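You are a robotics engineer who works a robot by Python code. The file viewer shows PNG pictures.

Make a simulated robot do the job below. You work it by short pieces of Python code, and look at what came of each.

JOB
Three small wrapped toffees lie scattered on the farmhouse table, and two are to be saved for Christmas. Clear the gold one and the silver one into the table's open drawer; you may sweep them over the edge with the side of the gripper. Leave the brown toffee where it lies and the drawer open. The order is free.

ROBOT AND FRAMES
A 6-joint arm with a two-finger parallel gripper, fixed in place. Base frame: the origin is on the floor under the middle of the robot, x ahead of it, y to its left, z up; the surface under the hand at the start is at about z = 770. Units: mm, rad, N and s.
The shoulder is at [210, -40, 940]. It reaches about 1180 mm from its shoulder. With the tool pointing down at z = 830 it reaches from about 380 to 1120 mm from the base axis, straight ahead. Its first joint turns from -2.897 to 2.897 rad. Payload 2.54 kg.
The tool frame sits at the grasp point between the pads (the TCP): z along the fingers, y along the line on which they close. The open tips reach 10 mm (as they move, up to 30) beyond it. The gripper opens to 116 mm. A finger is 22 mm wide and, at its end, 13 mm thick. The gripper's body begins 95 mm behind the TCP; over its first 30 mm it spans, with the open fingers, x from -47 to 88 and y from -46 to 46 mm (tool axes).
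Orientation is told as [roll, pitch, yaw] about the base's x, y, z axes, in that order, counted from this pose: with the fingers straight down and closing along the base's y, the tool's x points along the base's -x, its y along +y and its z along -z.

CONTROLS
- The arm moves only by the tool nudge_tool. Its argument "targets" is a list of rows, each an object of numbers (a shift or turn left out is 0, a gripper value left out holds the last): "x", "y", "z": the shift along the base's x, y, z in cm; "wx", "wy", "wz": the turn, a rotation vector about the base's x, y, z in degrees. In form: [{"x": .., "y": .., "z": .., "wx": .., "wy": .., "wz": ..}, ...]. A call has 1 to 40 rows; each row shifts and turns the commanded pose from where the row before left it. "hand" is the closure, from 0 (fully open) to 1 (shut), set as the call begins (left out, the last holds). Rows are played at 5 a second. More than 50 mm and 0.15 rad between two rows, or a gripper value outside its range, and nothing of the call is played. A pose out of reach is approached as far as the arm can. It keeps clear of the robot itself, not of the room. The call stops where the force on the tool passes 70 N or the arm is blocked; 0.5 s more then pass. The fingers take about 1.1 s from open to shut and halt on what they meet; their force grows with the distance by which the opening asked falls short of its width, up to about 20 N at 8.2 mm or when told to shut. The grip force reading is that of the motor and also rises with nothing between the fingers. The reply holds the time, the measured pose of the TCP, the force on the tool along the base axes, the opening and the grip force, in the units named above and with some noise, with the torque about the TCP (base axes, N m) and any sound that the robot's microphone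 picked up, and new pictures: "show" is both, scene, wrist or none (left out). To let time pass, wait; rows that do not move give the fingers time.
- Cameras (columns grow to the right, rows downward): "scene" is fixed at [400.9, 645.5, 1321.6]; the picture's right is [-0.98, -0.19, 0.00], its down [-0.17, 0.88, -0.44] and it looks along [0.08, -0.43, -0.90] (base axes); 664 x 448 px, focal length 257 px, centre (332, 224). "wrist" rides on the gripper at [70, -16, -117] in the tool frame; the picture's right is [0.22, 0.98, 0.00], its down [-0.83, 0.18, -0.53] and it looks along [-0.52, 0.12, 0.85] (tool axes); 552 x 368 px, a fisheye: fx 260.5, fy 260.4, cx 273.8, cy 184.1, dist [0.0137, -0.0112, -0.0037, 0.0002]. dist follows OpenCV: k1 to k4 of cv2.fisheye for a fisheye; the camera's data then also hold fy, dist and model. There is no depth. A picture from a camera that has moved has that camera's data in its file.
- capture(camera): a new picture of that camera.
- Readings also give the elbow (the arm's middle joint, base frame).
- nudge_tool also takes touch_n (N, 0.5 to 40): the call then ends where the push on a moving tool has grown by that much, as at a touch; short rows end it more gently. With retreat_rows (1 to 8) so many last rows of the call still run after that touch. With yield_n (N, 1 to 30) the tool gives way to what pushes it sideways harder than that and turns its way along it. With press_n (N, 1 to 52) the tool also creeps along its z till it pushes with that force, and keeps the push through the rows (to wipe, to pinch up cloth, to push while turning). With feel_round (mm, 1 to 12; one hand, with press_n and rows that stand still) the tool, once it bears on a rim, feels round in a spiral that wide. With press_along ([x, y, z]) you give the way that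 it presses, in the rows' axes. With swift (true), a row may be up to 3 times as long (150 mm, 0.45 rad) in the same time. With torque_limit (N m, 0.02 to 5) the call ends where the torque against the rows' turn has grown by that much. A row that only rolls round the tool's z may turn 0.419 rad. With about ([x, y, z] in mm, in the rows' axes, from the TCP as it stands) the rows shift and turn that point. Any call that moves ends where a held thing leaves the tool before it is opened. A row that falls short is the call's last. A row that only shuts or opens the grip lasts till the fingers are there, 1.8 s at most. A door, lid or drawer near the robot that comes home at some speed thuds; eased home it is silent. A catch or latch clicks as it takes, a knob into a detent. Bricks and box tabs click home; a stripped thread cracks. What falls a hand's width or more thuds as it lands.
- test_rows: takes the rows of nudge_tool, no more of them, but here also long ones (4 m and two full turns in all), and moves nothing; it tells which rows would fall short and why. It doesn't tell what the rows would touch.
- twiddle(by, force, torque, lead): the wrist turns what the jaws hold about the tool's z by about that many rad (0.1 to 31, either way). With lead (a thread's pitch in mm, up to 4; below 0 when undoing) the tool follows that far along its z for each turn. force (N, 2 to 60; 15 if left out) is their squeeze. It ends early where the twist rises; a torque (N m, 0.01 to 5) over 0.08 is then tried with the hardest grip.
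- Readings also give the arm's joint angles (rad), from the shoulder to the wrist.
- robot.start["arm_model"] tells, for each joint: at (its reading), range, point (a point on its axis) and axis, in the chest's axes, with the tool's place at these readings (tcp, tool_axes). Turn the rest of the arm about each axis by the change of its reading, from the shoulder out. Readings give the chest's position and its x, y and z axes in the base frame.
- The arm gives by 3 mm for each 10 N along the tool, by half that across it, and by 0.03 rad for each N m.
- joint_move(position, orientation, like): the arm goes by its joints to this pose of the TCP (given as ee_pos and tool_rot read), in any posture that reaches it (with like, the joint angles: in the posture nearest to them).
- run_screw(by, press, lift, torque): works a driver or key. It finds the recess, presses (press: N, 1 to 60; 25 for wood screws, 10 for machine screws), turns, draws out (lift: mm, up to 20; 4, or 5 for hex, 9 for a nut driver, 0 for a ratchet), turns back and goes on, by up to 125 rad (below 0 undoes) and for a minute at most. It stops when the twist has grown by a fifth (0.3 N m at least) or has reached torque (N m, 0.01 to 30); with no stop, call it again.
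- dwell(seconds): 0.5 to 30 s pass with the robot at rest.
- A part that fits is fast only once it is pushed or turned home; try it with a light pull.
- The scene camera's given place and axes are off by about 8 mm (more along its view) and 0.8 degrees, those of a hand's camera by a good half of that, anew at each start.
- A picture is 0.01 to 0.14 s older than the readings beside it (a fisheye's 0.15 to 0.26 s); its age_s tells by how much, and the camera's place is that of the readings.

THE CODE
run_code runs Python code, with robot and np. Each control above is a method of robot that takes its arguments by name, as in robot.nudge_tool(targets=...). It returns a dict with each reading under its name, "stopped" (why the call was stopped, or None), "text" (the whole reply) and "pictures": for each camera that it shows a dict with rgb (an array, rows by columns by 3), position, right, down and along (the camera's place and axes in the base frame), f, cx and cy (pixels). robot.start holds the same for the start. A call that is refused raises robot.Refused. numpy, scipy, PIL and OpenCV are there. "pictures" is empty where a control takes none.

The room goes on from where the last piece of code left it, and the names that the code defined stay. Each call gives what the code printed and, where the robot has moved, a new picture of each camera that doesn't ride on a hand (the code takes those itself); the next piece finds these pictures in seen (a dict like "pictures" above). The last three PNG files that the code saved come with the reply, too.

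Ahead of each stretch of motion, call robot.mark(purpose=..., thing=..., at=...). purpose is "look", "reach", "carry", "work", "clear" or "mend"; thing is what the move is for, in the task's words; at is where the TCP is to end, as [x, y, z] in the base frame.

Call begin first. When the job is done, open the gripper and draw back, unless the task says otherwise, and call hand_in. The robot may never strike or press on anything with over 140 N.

Request:
begin()

```text
The code runs in /workdir/runs/start0.
time: 0.0
ee_pos: [276.7, 425.0, 1003.0]
tool_rot: [-0.002, 0.0, -0.002]
contact_force: [-0.2, 0.2, -0.8]
moment: [-0.01, 0.01, -0.03]
grip_width: 116.1
grasp_force: 0.0
joint angles: [-1.431, -0.005, 0.0, 1.923, 0.0, 1.569, 1.431]
elbow: [211.3, -43.3, 1386.9]
chest position: [210.7, 1.4, 937.8]
chest axes: [[1.0, -0.0004, -0.0005], [0.0004, 1.0, -0.0007], [0.0005, 0.0007, 1.0]]
at 0 s; pictures: scene
```

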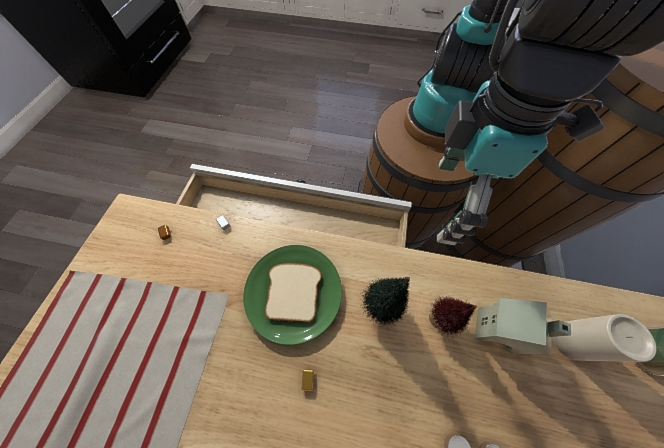

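```python
from PIL import Image
import cv2
print(robot.start.keys())
print(robot.start['arm_model'])
s=robot.capture(camera='scene'); w=robot.capture(camera='wrist')
print(s.keys())
S=s['pictures']['scene']; W=w['pictures']['wrist']
for P in (S,W): print({k:v for k,v in P.items() if k!='rgb'})
Image.fromarray(S['rgb']).resize((1660,1120),Image.LANCZOS).save('s.png')
Image.fromarray(W['rgb']).resize((1380,920),Image.LANCZOS).save('w.png')
Image.fromarray(S['rgb'][140:410,130:430]).resize((1500,1350),Image.BICUBIC).save('sc.png')
```

```text
dict_keys(['stopped', 'text', 'time', 'ee_pos', 'tool_rot', 'contact_force', 'moment', 'grip_width', 'grasp_force', 'joint angles', 'elbow', 'chest position', 'chest axes', 'pictures', 'arm_model'])
{'at': [-1.43047, -0.00436, 0.0, 1.92265, -0.0007, 1.56923, 1.43117], 'range': [[-2.86234, 2.86234], [-0.90757, 1.46608], [0.0, 0.0], [0.48869, 2.9147], [-2.86234, 2.86234], [-2.00713, 2.00713], [-3.00197, 3.00197]], 'point': [[-0.4, -40.6, -159.2], [-0.4, -40.7, 0.8], [-0.6, -41.4, 134.3], [-0.9, -42.9, 446.0], [51.0, 324.1, 310.2], [65.0, 423.1, 310.3], [65.1, 423.3, 245.3]], 'axis': [[0.0005, 0.0007, -1.0], [0.0, 0.0, 0.0], [0.0, 0.0, 0.0], [0.0, 0.0, 0.0], [0.1399, 0.9902, 0.0008], [-0.9902, 0.1399, -0.001], [0.0013, 0.0021, -1.0]], 'slides': [False, False, False, False, False, False, False], 'tcp': [65.3, 423.7, 65.3], 'tool_axes': [[-1.0, 0.0008, -0.0013], [0.0008, 1.0, 0.0021], [0.0013, 0.0021, -1.0]]}
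dict_keys(['stopped', 'text', 'taken', 'pictures'])
{'position': array([ 400.9,  645.5, 1321.6]), 'right': array([-0.9816, -0.1907,  0.    ]), 'down': array([-0.1711,  0.8807, -0.4416]), 'along': array([ 0.0842, -0.4335, -0.8972]), 'f': 257.1, 'cx': 332.0, 'cy': 224.0, 'age_s': 0.108}
{'position': array([ 206.1,  410. , 1120.4]), 'right': array([-0.2131,  0.9771,  0.001 ]), 'down': array([0.8258, 0.1795, 0.5347]), 'along': array([ 0.5223,  0.1147, -0.845 ]), 'f': 260.5, 'cx': 273.8, 'cy': 184.1, 'fy': 260.4, 'dist': array([ 0.0137, -0.0112, -0.0037,  0.0002]), 'model': 'fisheye', 'age_s': 0.236}
at 0 s; pictures: s.png, w.png, sc.png
```

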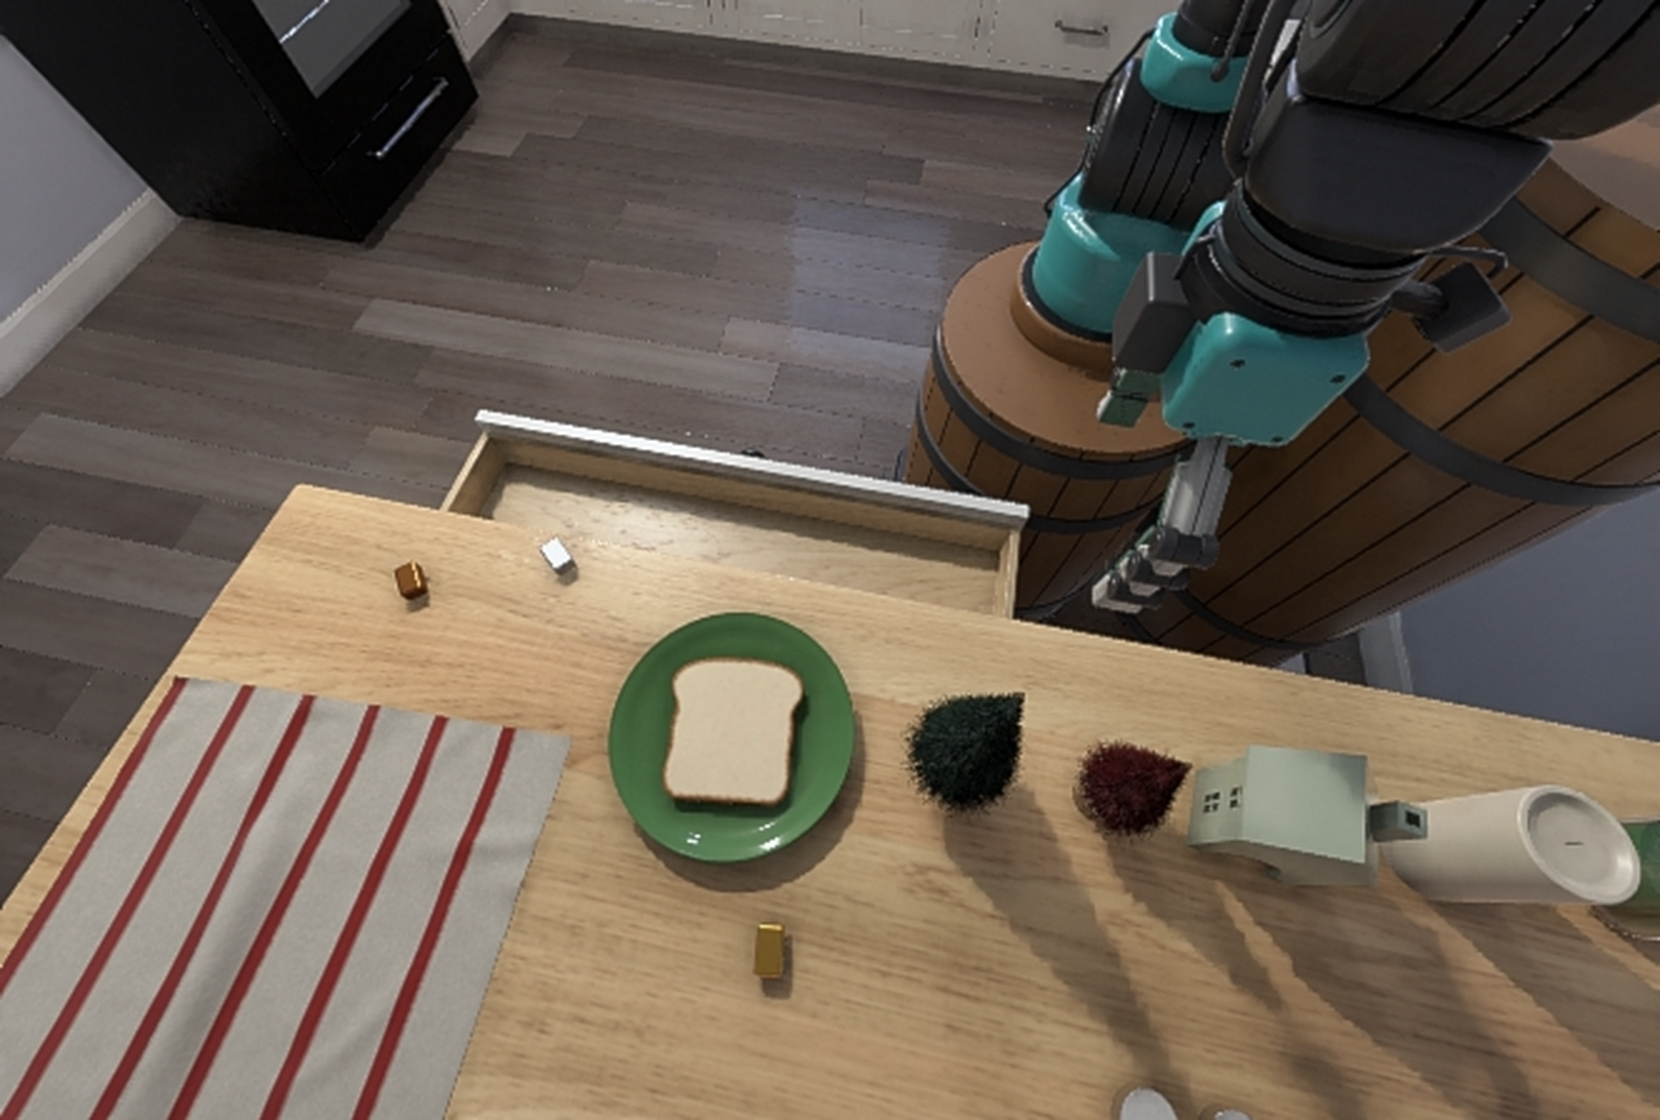

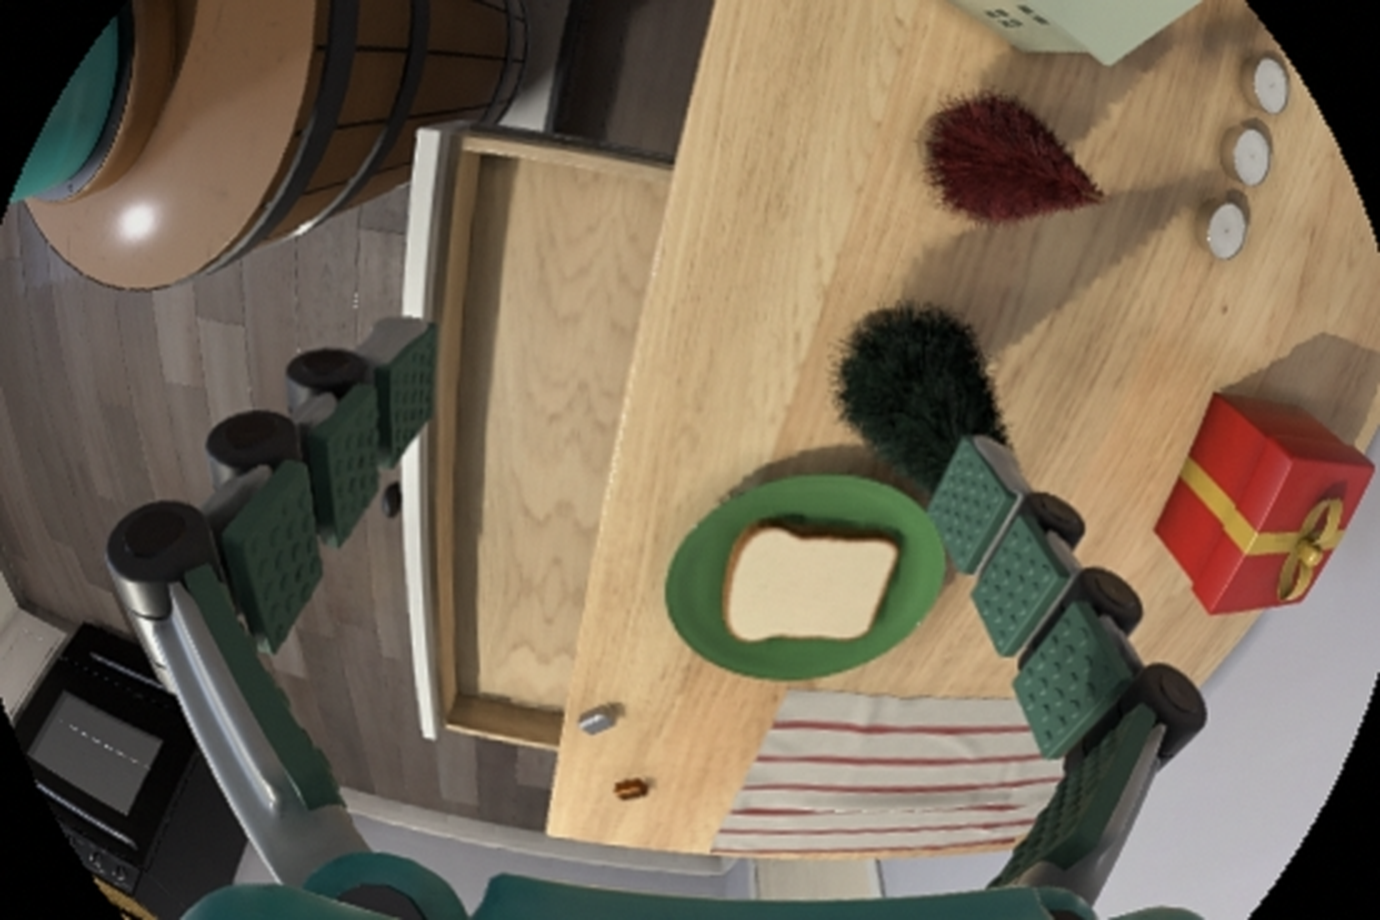

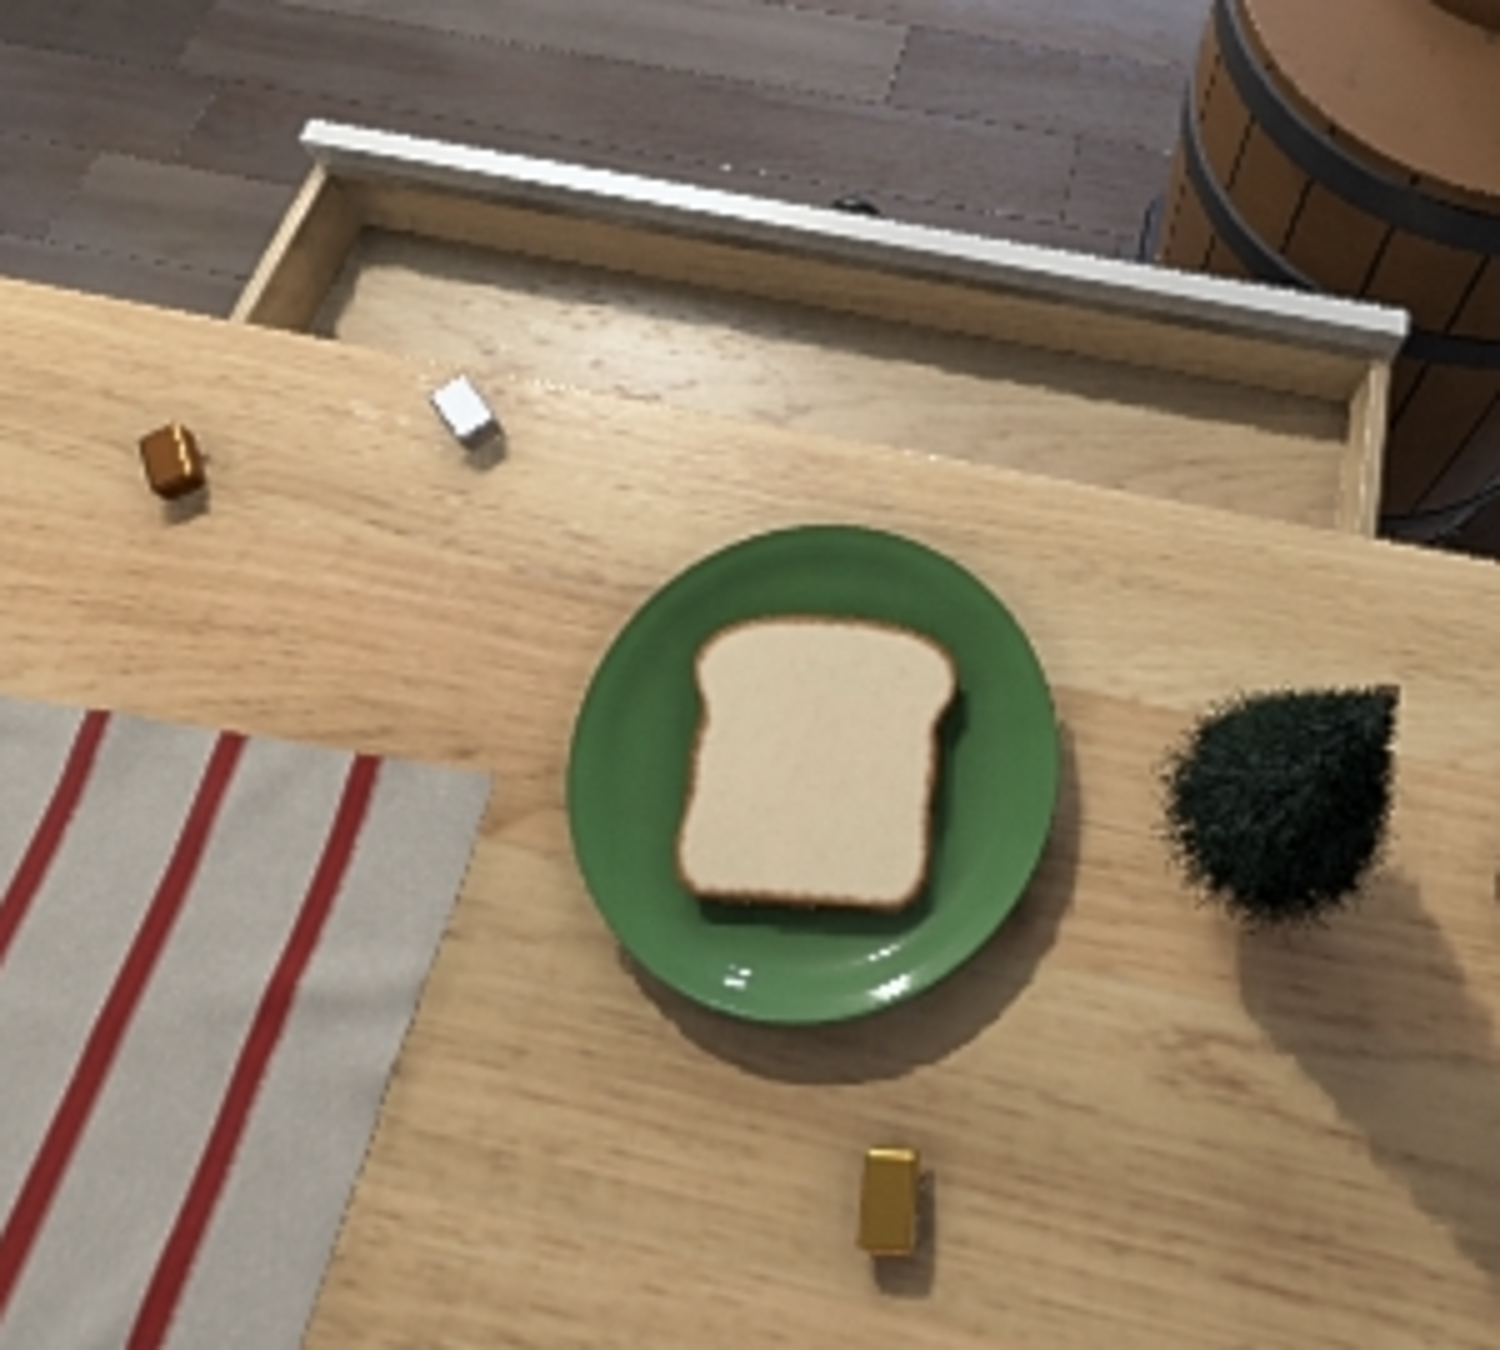

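```python
def ray(P,u,v):
    if P.get('model')=='fisheye':
        K=np.array([[P['f'],0,P['cx']],[0,P['fy'],P['cy']],[0,0,1.]])
        x,y=cv2.fisheye.undistortPoints(np.array([[[u,v]]],float),K,np.array(P['dist'],float))[0,0]
    else:
        x,y=(u-P['cx'])/P['f'],(v-P['cy'])/P['f']
    d=x*P['right']+y*P['down']+P['along']
    return np.array(P['position'],float),d/np.linalg.norm(d)
def onz(P,u,v,z):
    o,d=ray(P,u,v); return o+d*(z-o[2])/d[2]
def proj(P,X):
    d=np.array(X,float)-P['position']; c=np.array([d@P['right'],d@P['down'],d@P['along']])
    if P.get('model')=='fisheye':
        r=np.hypot(c[0],c[1]); th=np.arctan2(r,c[2]); k=P['dist']
        t=th*(1+k[0]*th**2+k[1]*th**4+k[2]*th**6+k[3]*th**8)
        return np.array([P['cx']+P['f']*t*c[0]/r,P['cy']+P['fy']*t*c[1]/r])
    return np.array([P['cx']+P['f']*c[0]/c[2],P['cy']+P['f']*c[1]/c[2]])
def tri(*obs):
    A=np.zeros((3,3));b=np.zeros(3);R=[ray(*o) for o in obs]
    for o,d in R:
        M=np.eye(3)-np.outer(d,d);A+=M;b+=M@o
    X=np.linalg.solve(A,b)
    return X.round(1),[round(float(np.linalg.norm(np.cross(X-o,d))),1) for o,d in R]
np.set_printoptions(suppress=True,precision=1)
sc=lambda x,y:(130+x/5-.5,140+y/5-.5)
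b=lambda x,y:(x/2.5-.5,y/2.5-.5)
print('silver',tri((S,*sc(465,413)),(W,*b(598,720))))
print('brown',tri((S,*sc(172,461)),(W,*b(630,789))))
print('table corner',tri((S,*b(298,485)),(W,*b(548,834))))
print('mat corner',tri((S,*sc(490,773)),(W,*b(787,690))))
print('drawer front far',tri((S,*sc(308,128)),(W,*b(430,738))))
print('drawer front near',tri((S,*sc(1407,320)),(W,*b(429,129))))
print('drawer floor far',tri((S,*sc(362,226)),(W,*b(462,695))))
print('drawer floor near',tri((S,*sc(1345,440)),(W,*b(482,153))))
print('red tip',tri((S,*b(1190,765)),(W,*b(1102,197))))
print('house top', tri((S,*b(1250,747)),(W,*b(1110,62))))
for n,p,z in [('gold',sc(889,1202),782),('gold a',sc(893,1150),782),('gold b',sc(886,1254),782),('gold l',sc(862,1200),782),('gold r',sc(917,1203),782),
  ('silver',sc(462,407),782),('s1',sc(430,396),782),('s2',sc(464,376),782),('s3',sc(494,418),782),('s4',sc(461,439),782),('brown',sc(172,461),778),
  ('edge1',sc(230,322),770),('edge2',sc(1380,540),770),('plate near',sc(800,1025),790),('plate far',sc(830,525),790),('plate l',sc(567,790),790),('plate r',sc(1060,760),790),('tree base',sc(1275,810),800),('tip 900',sc(1395,690),900),('tip 950',sc(1395,690),950)]:
    print(n,onz(S,*p,z))
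```

```text
silver (array([700.5, 434.2, 783.9]), [4.7, 4.7])
brown (array([824.7, 482.1, 781.8]), [4.5, 4.5])
table corner (array([992.8, 403.8, 773.2]), [4.8, 4.8])
mat corner (array([630.6, 587.5, 777.3]), [5.1, 5.1])
drawer front far (array([897.4, 249.2, 720.1]), [4.2, 4.2])
drawer front near (array([254.6, 251.6, 711.2]), [4.4, 4.4])
drawer floor far (array([881.7, 274.6, 659.2]), [5.2, 5.2])
drawer floor near (array([271.6, 274.4, 623.3]), [7.5, 7.5])
red tip (array([198.7, 547.2, 925.5]), [4.3, 4.3])
house top (array([159.2, 530.4, 928.1]), [8.6, 8.6])
gold [435.5 700.6 782. ]
gold a [437.9 684.4 782. ]
gold b [432.9 716.2 782. ]
gold l [445.2 701.8 782. ]
gold r [425.6 698.9 782. ]
silver [707.4 426.2 782. ]
s1 [724.5 423.6 782. ]
s2 [712.7 410.4 782. ]
s3 [690.5 428.8 782. ]
s4 [701.6 442.1 782. ]
brown [831.3 476.9 778. ]
edge1 [845.3 398.5 770. ]
edge2 [276.1 405.7 770. ]
plate near [481.  650.7 790. ]
plate far [520.6 453.8 790. ]
plate l [595.9 585.4 790. ]
plate r [402.5 535.7 790. ]
tree base [315.9 540.7 800. ]
tip 900 [297.1 514.7 900. ]
tip 950 [309.4 530.2 950. ]
at 0 s; pictures: none, as the robot has not moved
```

```python
from math import comb
cmd=np.array(robot.start['ee_pos'],float); cyaw=0.0
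def mkrows(ctrl,yaw,n):
    C=np.array([cmd]+[np.array(c,float) for c in ctrl]); k=len(C)-1
    T=np.linspace(0,1,400); B=sum(comb(k,i)*((1-T)**(k-i)*T**i)[:,None]*C[i] for i in range(k+1))
    L=np.r_[0,np.cumsum(np.linalg.norm(np.diff(B,axis=0),axis=1))]
    s=(1-np.cos(np.pi*np.arange(n+1)/n))/2
    Pp=np.stack([np.interp(s*L[-1],L,B[:,j]) for j in range(3)],1); Y=cyaw+(yaw-cyaw)*s
    return [dict(x=float(d[0]/10),y=float(d[1]/10),z=float(d[2]/10),wz=float(a)) for d,a in zip(np.diff(Pp,axis=0),np.diff(Y))],Pp
def go(ctrl,yaw,n,**kw):
    global cmd,cyaw
    rows,Pp=mkrows(ctrl,yaw,n)
    r=robot.nudge_tool(targets=rows,**kw)
    if r['stopped']: cmd=np.array(r['ee_pos'],float); cyaw=float(np.degrees(r['tool_rot'][2]))
    else: cmd=Pp[-1].copy(); cyaw=yaw
    print(r['text']); return r
print('gift',onz(W,*b(1160,530),770),onz(W,*b(1215,395),770))
ctrl=[(460,425,1010),(455,665,1010),(433,702,880)]
rows,Pp=mkrows(ctrl,-81,17)
print(np.linalg.norm(Pp[:,:2]-[316,541],axis=1).min())
t=robot.test_rows(targets=rows); print(t['text'])
```

```text
gift [404.4 866.  770. ] [278. 840. 770.]
101.76654738636003
every row is in reach
at 0 s; pictures: scene
```

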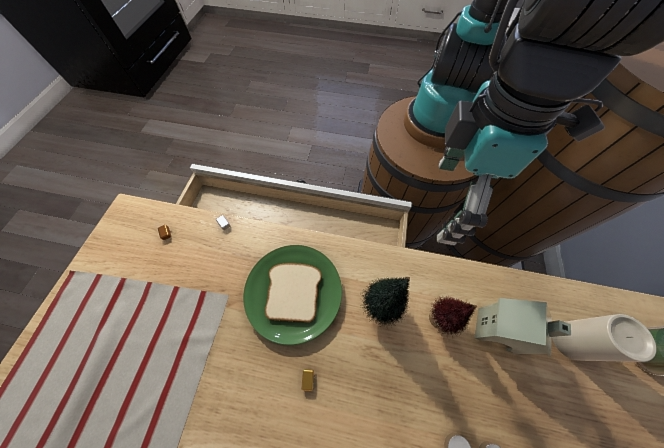

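```python
robot.mark(purpose='reach',thing='gold toffee',at=[434,701,800])
r=go([(470,420,985),(455,660,925),(433,702,870)],-81,18,hand=0.58,show='both')
W1=r['pictures']['wrist']; S1=r['pictures']['scene']
W1=robot.capture(camera='wrist')['pictures']['wrist']
Image.fromarray(W1['rgb']).resize((1656,1104),Image.BICUBIC).save('w.png')
```

```text
time: 4.5
ee_pos: [431.8, 701.4, 871.6]
tool_rot: [0.0, -0.005, -1.412]
contact_force: [-0.9, 0.8, 0.2]
moment: [-0.01, -0.02, 0.01]
grip_width: 48.6
grasp_force: 0.0
joint angles: [-1.281, 0.757, 0.0, 1.946, -0.003, 1.574, 2.693]
elbow: [299.4, 253.7, 1258.7]
joints allow a turn about the tool's z of: [0.175, -5.585]
chest position: [210.8, 1.0, 939.0]
chest axes: [[1.0, 0.0, -0.0006], [0.0, 1.0, -0.0019], [0.0006, 0.0019, 1.0]]
at 4 s; pictures: scene, w.png
```

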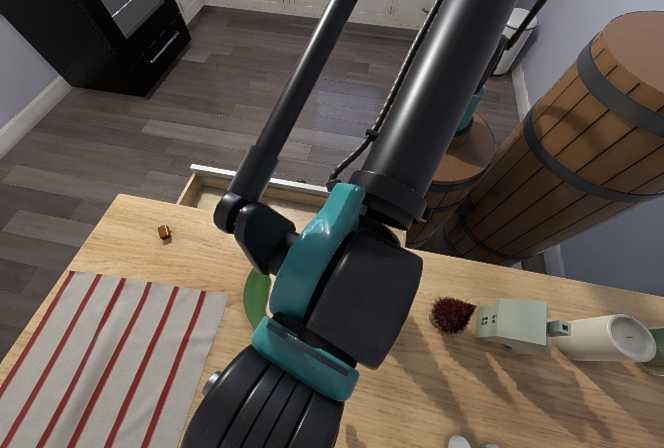

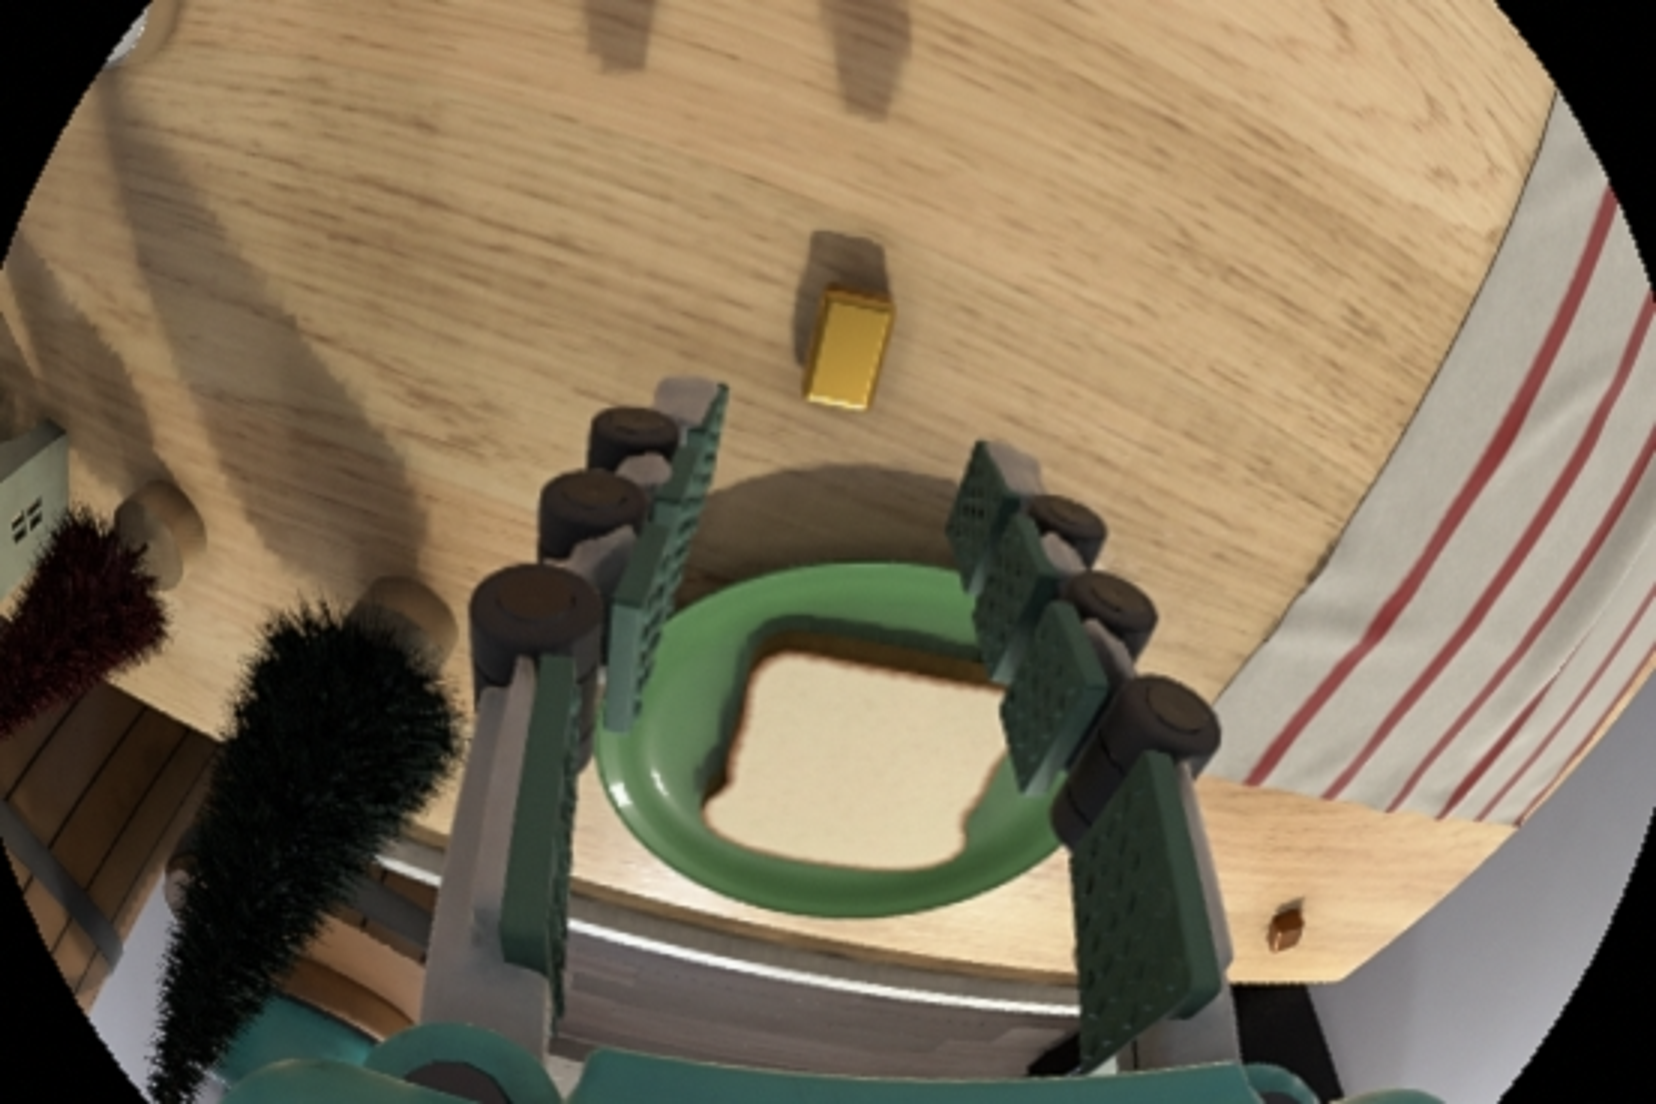

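```python
from scipy.spatial.transform import Rotation as Rot
c=lambda x,y:(x/3-.5,y/3-.5)
def toolR(r): return Rot.from_euler('xyz',r['tool_rot']).as_matrix()@np.diag([-1,1,-1])
R1=toolR(r); p1=np.array(r['ee_pos'])
for n,p in [('L',c(727,385)),('R',c(977,442))]:
    o,d=ray(W1,*p); o=R1.T@(o-p1); d=R1.T@d
    print(n,o,[ (o+d*(x-o[0])/d[0]) for x in (9,11)])
R0=toolR(robot.start); p0=np.array(robot.start['ee_pos'])
for n,p in [('L',b(437,322)),('R',b(962,437))]:
    o,d=ray(W,*p); o=R0.T@(o-p0); d=R0.T@d
    print(n,o,[ (o+d*(x-o[0])/d[0]) for x in (9,11)])
print('gold',tri((S,*sc(889,1201)),(W1,*c(849,355))))
for z in (778,782,786):
    print(z,[onz(W1,*c(*p),z) for p in [(849,355),(828,297),(893,308),(868,410),(806,402)]])
print('base edge',onz(W1,*c(860,289),770))
print('brown',tri((W,*b(630,789)),(W1,*c(1286,930))),tri((S,*sc(172,461)),(W1,*c(1286,930))))
print('corner',tri((W,*b(548,834)),(W1,*c(1342,981))))
print('tree',onz(W1,*c(400,625),775))
Image.fromarray(W1['rgb'][60:200,190:370]).resize((1440,1120),Image.BICUBIC).save('w.png')
```

```text
L [  71.7  -15.6 -117.8] [array([  9. , -23.9,  47.1]), array([ 11. , -23.6,  41.8])]
R [  71.7  -15.6 -117.8] [array([ 9. , 34.1, 43.9]), array([11. , 32.5, 38.8])]
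L [  70.6  -15.4 -117.4] [array([  9. , -62.4,  24.2]), array([ 11. , -60.9,  19.6])]
R [  70.6  -15.4 -117.4] [array([ 9. , 71.1, 18.4]), array([11. , 68.3, 14. ])]
gold (array([438.4, 703. , 757.6]), [1.2, 1.2])
778 [array([436.5, 709.1, 778. ]), array([424.8, 722.7, 778. ]), array([442.5, 726.5, 778. ]), array([448. , 695.6, 778. ]), array([430.4, 691.4, 778. ])]
782 [array([435.9, 710.3, 782. ]), array([424.4, 723.6, 782. ]), array([441.8, 727.3, 782. ]), array([447.2, 697.1, 782. ]), array([429.9, 692.9, 782. ])]
786 [array([435.3, 711.5, 786. ]), array([424. , 724.5, 786. ]), array([441.1, 728.1, 786. ]), array([446.3, 698.5, 786. ]), array([429.4, 694.4, 786. ])]
base edge [433.1 726.4 770. ]
brown (array([834.9, 487. , 776.1]), [2.9, 2.9]) (array([838.5, 479.4, 774.5]), [5.5, 5.5])
corner (array([1007.4,  407.8,  768.3]), [4.8, 4.8])
tree [314.7 552.8 775. ]
at 4 s; pictures: w.png
```

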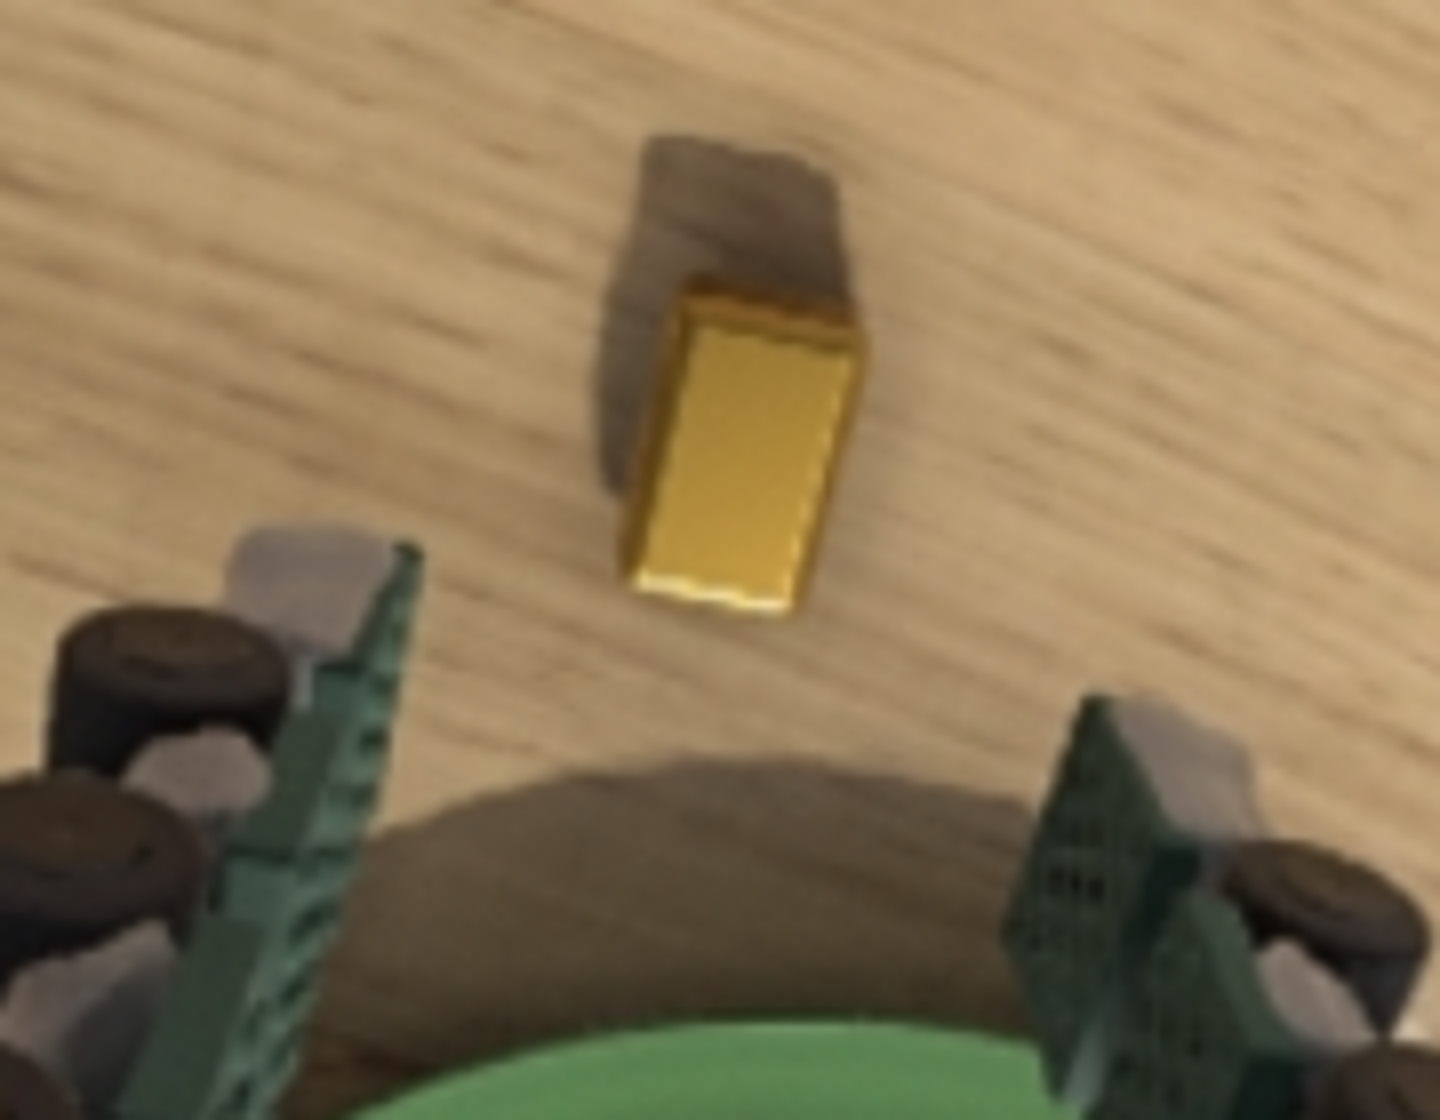

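```python
robot.mark(purpose='reach',thing='gold toffee',at=[434,705,803])
r=go([(434,705,845),(434,705,814)],-80,6)
r=go([(434,705,803)],-80,3,touch_n=4)
W2=robot.capture(camera='wrist')['pictures']['wrist']
Image.fromarray(W2['rgb']).resize((1656,1104),Image.BICUBIC).save('w.png')
```

```text
time: 6.1
ee_pos: [432.4, 702.9, 813.6]
tool_rot: [-0.001, 0.002, -1.394]
contact_force: [-0.4, -0.1, -0.8]
moment: [0.0, 0.02, -0.02]
grip_width: 48.6
grasp_force: 0.0
joint angles: [-1.279, 0.815, 0.0, 2.053, 0.002, 1.567, 2.674]
elbow: [305.2, 271.6, 1245.1]
joints allow a turn about the tool's z of: [0.175, -5.585]
chest position: [210.8, 1.1, 939.0]
chest axes: [[1.0, 0.0, -0.0006], [0.0, 1.0, -0.002], [0.0006, 0.002, 1.0]]
time: 7.1
ee_pos: [431.9, 704.0, 803.9]
tool_rot: [-0.001, 0.002, -1.394]
contact_force: [0.9, 0.0, 0.3]
moment: [0.03, -0.01, 0.0]
grip_width: 48.6
grasp_force: 0.0
joint angles: [-1.279, 0.827, 0.0, 2.073, 0.002, 1.567, 2.674]
elbow: [305.9, 274.4, 1241.4]
joints allow a turn about the tool's z of: [0.175, -5.585]
chest position: [210.8, 1.1, 939.0]
chest axes: [[1.0, 0.0, -0.0006], [0.0, 1.0, -0.002], [0.0006, 0.002, 1.0]]
at 7 s; pictures: scene, w.png
```

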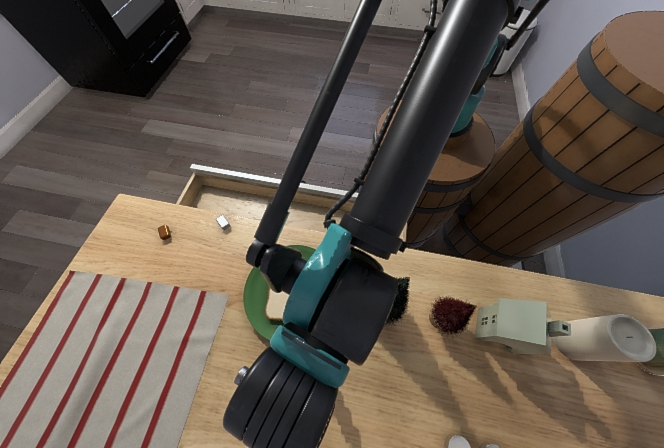

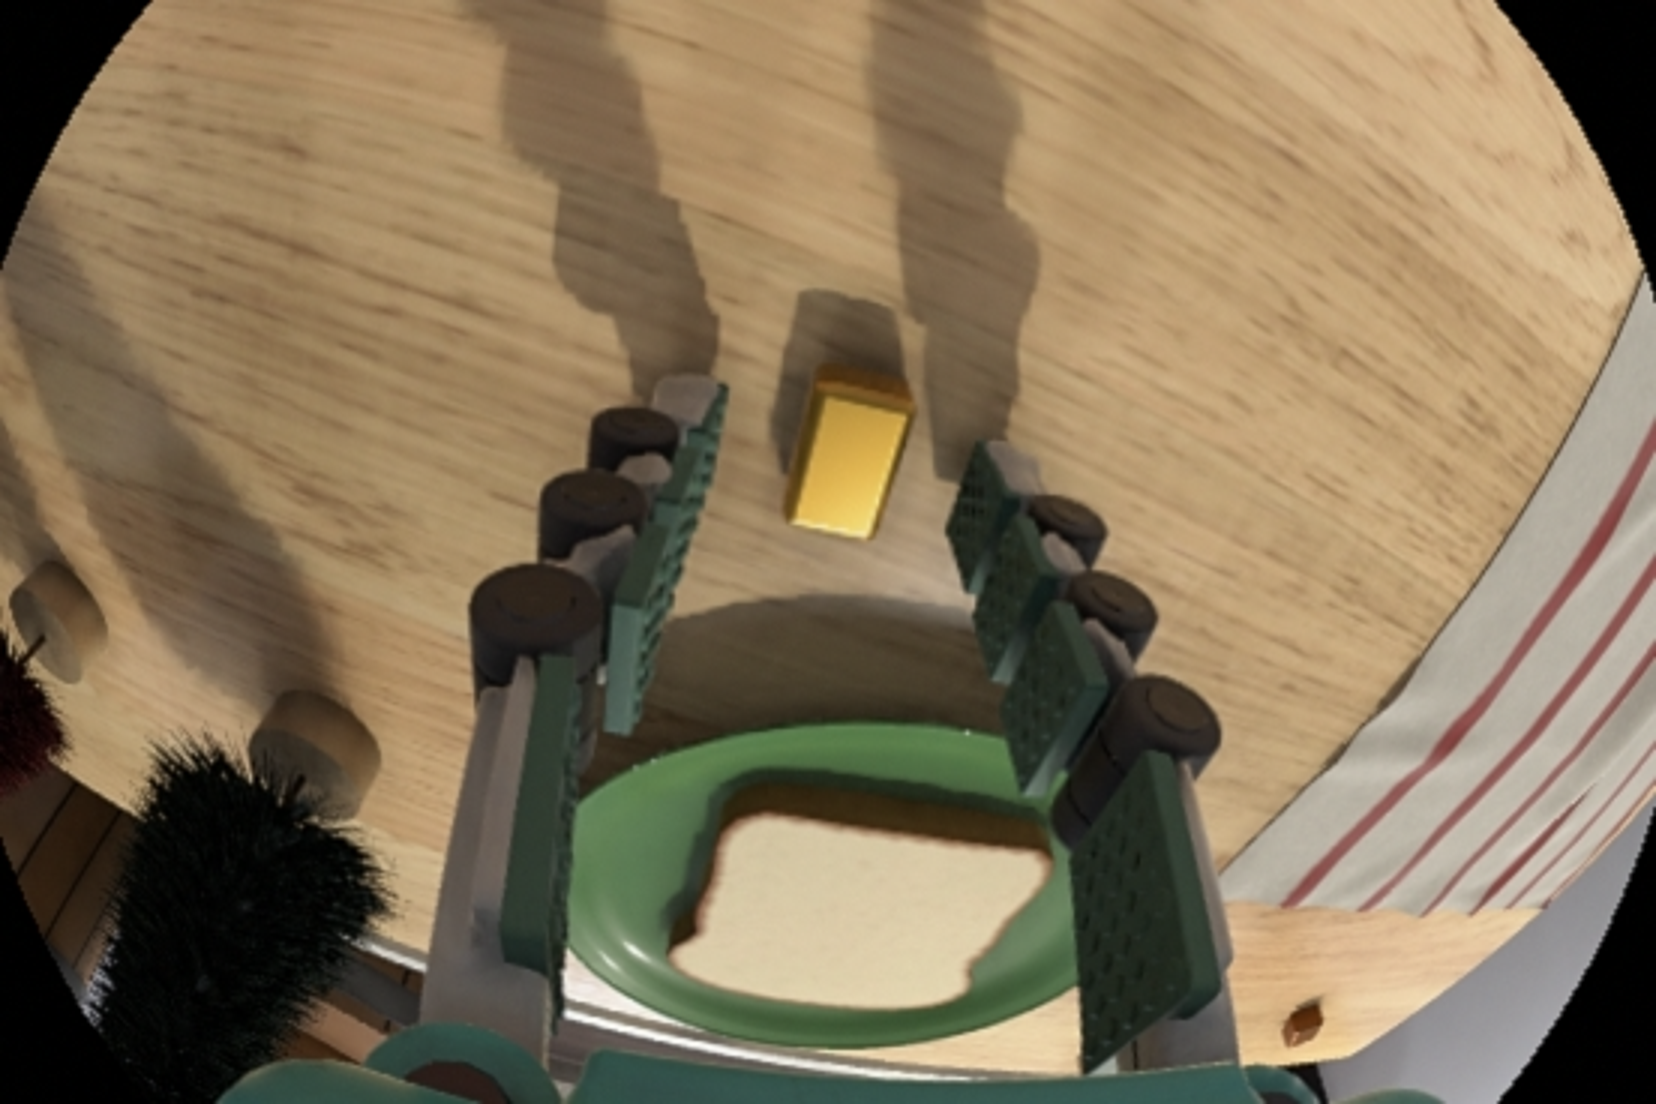

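```python
p2=np.array(r['ee_pos'])
print('gold top',tri((W1,*c(868,408)),(W2,*c(872,538))),tri((W1,*c(808,400)),(W2,*c(790,522))),tri((W1,*c(834,302)),(W2,*c(827,393))))
for zt in (765,770):
    a=onz(W1,*c(846,110),zt); bb=onz(W2,*c(937,478),zt)
    k=((a-bb)-(p1-p2))[:2]/(p1-p2)[2]; print(a,bb,k)
    for h in (2,4,6,8,10,12):
        t=onz(W2,*c(947,533),zt+h); print(h,t[:2]+k*h-bb[:2])
    for h in (10,13,16,19):
        t=onz(W2,*c(815,387),zt+h); print('toffee',h,t[:2]+k*h-onz(W2,*c(800,290),zt)[:2])
```

```text
gold top (array([445.2, 700.6, 790.5]), [0.0, 0.0]) (array([429.9, 694.8, 785. ]), [0.1, 0.1]) (array([425.6, 724.7, 789.8]), [0.0, 0.0])
[410.5 772.1 765. ] [459.7 707.1 765. ] [-0.7  1. ]
2 [ 6.4 -9. ]
4 [ 4.2 -6.1]
6 [ 1.9 -3.1]
8 [-0.3 -0.2]
10 [-2.6  2.8]
12 [-4.8  5.7]
toffee 10 [ 2.2 -4.9]
toffee 13 [-0.3 -0.9]
toffee 16 [-2.9  3.1]
toffee 19 [-5.5  7.1]
[410.4 772.1 770. ] [458.  709.1 770. ] [-0.7  1. ]
2 [ 6.2 -8.7]
4 [ 4.  -5.8]
6 [ 1.8 -2.9]
8 [-0.4 -0. ]
10 [-2.6  2.9]
12 [-4.8  5.8]
toffee 10 [ 2.1 -4.7]
toffee 13 [-0.4 -0.7]
toffee 16 [-2.9  3.2]
toffee 19 [-5.4  7.1]
at 7 s; pictures: none, as the robot has not moved
```

```python
robot.mark(purpose='reach',thing='gold toffee',at=[434,705,800])
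r=robot.nudge_tool(targets=[dict(z=-0.2),dict(z=-0.1),{},{},{}],hand=1.0); cmd[2]-=3
print(r['text'])
W3=robot.capture(camera='wrist')['pictures']['wrist']
Image.fromarray(W3['rgb']).resize((1656,1104),Image.BICUBIC).save('w.png')
```

```text
time: 8.3
ee_pos: [432.4, 704.1, 800.5]
tool_rot: [-0.003, 0.0, -1.394]
contact_force: [0.5, 0.7, -0.3]
mean force: [-0.07, 0.05, -0.06]
moment: [0.03, 0.0, -0.01]
grip_width: 20.1
grasp_force: 19.7
joint angles: [-1.279, 0.833, 0.0, 2.077, 0.002, 1.571, 2.674]
elbow: [302.5, 271.6, 1239.1]
joints allow a turn about the tool's z of: [0.175, -5.585]
chest position: [210.8, 1.1, 939.0]
chest axes: [[1.0, 0.0, -0.0006], [0.0, 1.0, -0.002], [0.0006, 0.002, 1.0]]
at 8 s; pictures: scene, w.png
```

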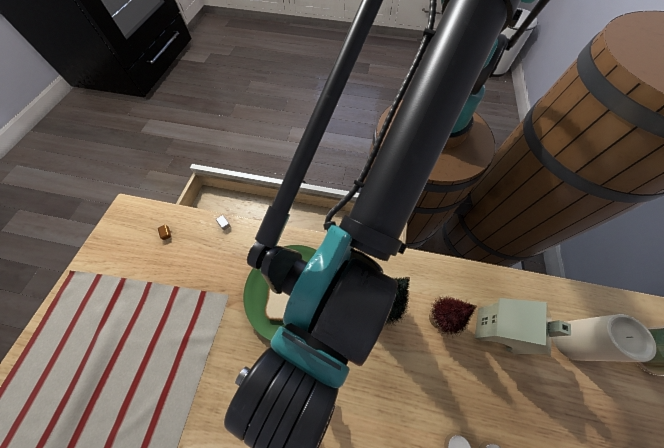

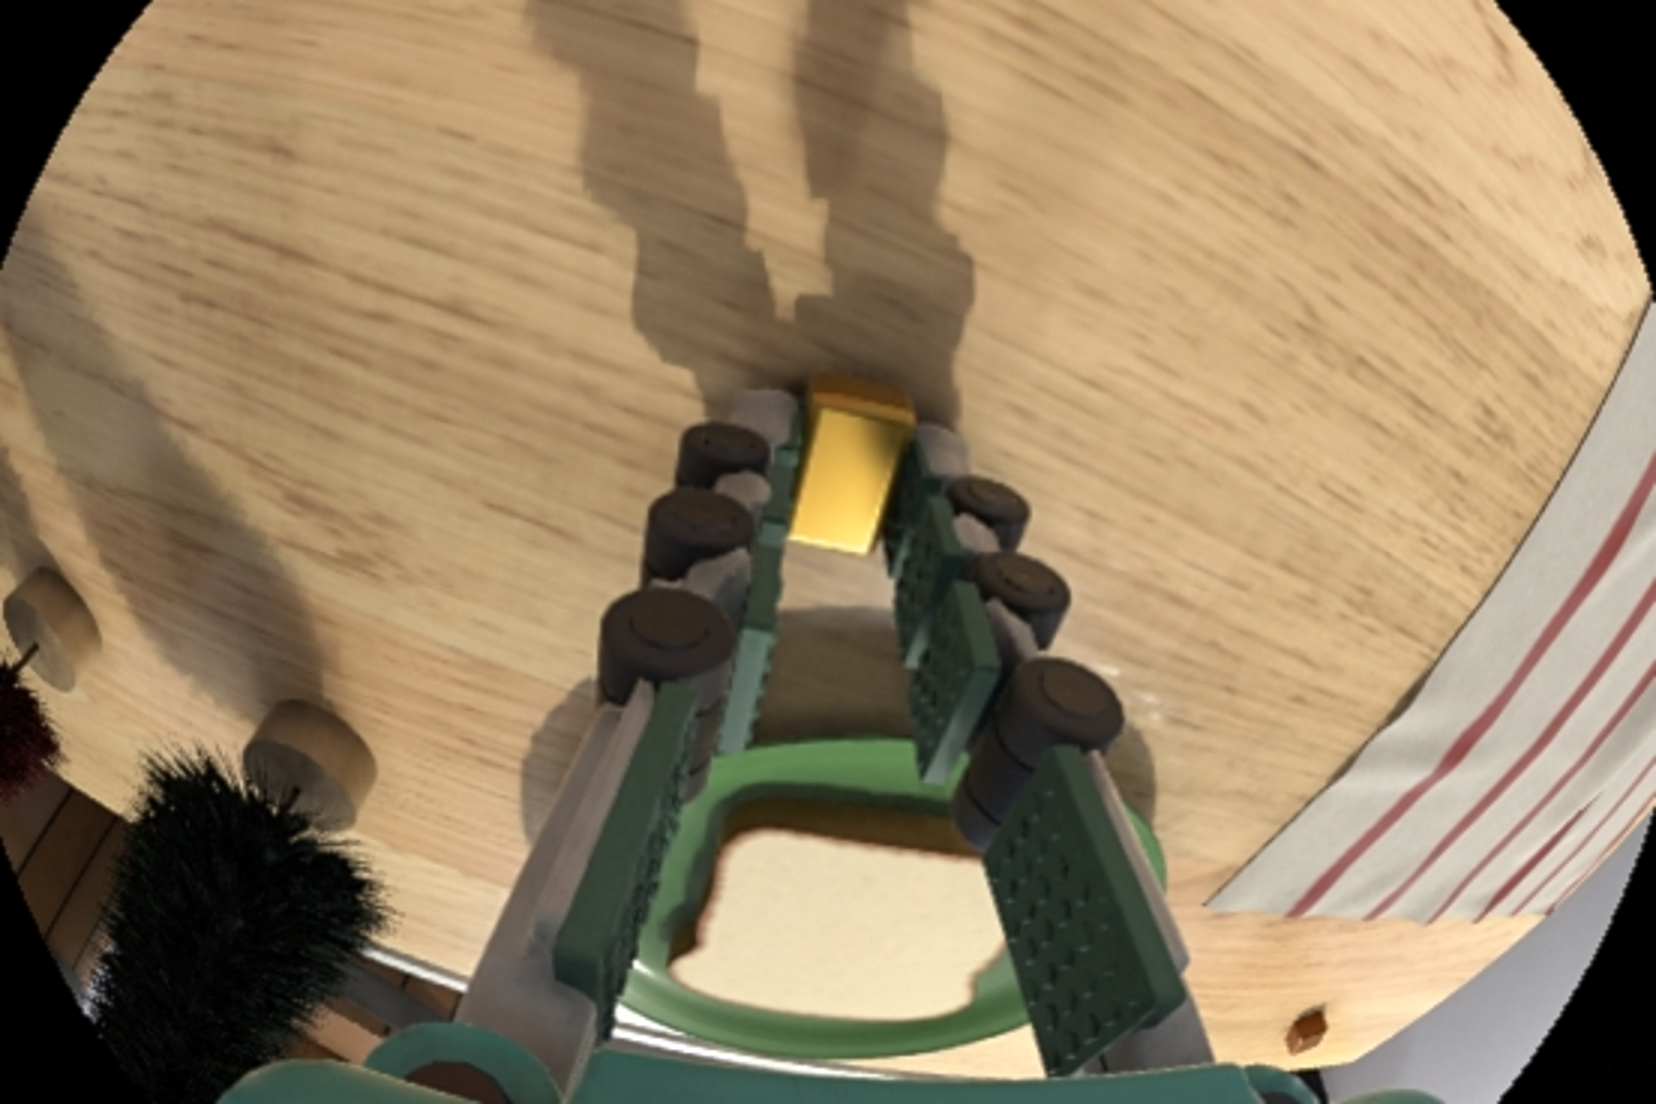

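```python
robot.mark(purpose='carry',thing='gold toffee',at=[590,335,810])
ctrl=[(434,712,930),(500,590,900),(590,325,935),(590,335,810)]
rows,Pp=mkrows(ctrl,-12,20); print(Pp)
r=go(ctrl,-12,20)
W4=robot.capture(camera='wrist')['pictures']['wrist']
Image.fromarray(W4['rgb']).resize((1656,1104),Image.BICUBIC).save('w.png')
```

```text
[[434.  705.  800. ]
 [434.  705.1 803.1]
 [434.2 705.2 812.3]
 [435.3 704.  827.4]
 [438.6 698.6 847. ]
 [445.8 685.  867.4]
 [456.9 662.3 883.4]
 [470.2 633.2 894. ]
 [484.6 600.2 900.4]
 [499.5 564.9 903.7]
 [514.4 528.5 904.4]
 [529.  491.9 902.9]
 [543.  456.2 899. ]
 [555.9 422.6 892.6]
 [567.4 392.4 883.3]
 [577.  366.9 870.6]
 [584.1 348.3 854.4]
 [588.1 338.3 837. ]
 [589.6 335.  822.3]
 [590.  334.8 813.1]
 [590.  335.  810. ]]
time: 12.7
ee_pos: [589.3, 333.9, 809.7]
tool_rot: [0.002, 0.004, -0.21]
contact_force: [-0.3, 0.6, -0.5]
moment: [0.0, 0.02, 0.01]
grip_width: 20.1
grasp_force: 19.6
joint angles: [-0.777, 0.389, 0.0, 2.414, 0.005, 1.571, 0.986]
elbow: [330.5, 78.3, 1353.4]
joints allow a turn about the tool's z of: [1.92, -3.84]
chest position: [210.7, 1.1, 938.5]
chest axes: [[1.0, -0.0001, -0.0008], [0.0001, 1.0, -0.0008], [0.0008, 0.0008, 1.0]]
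at 13 s; pictures: scene, w.png
```

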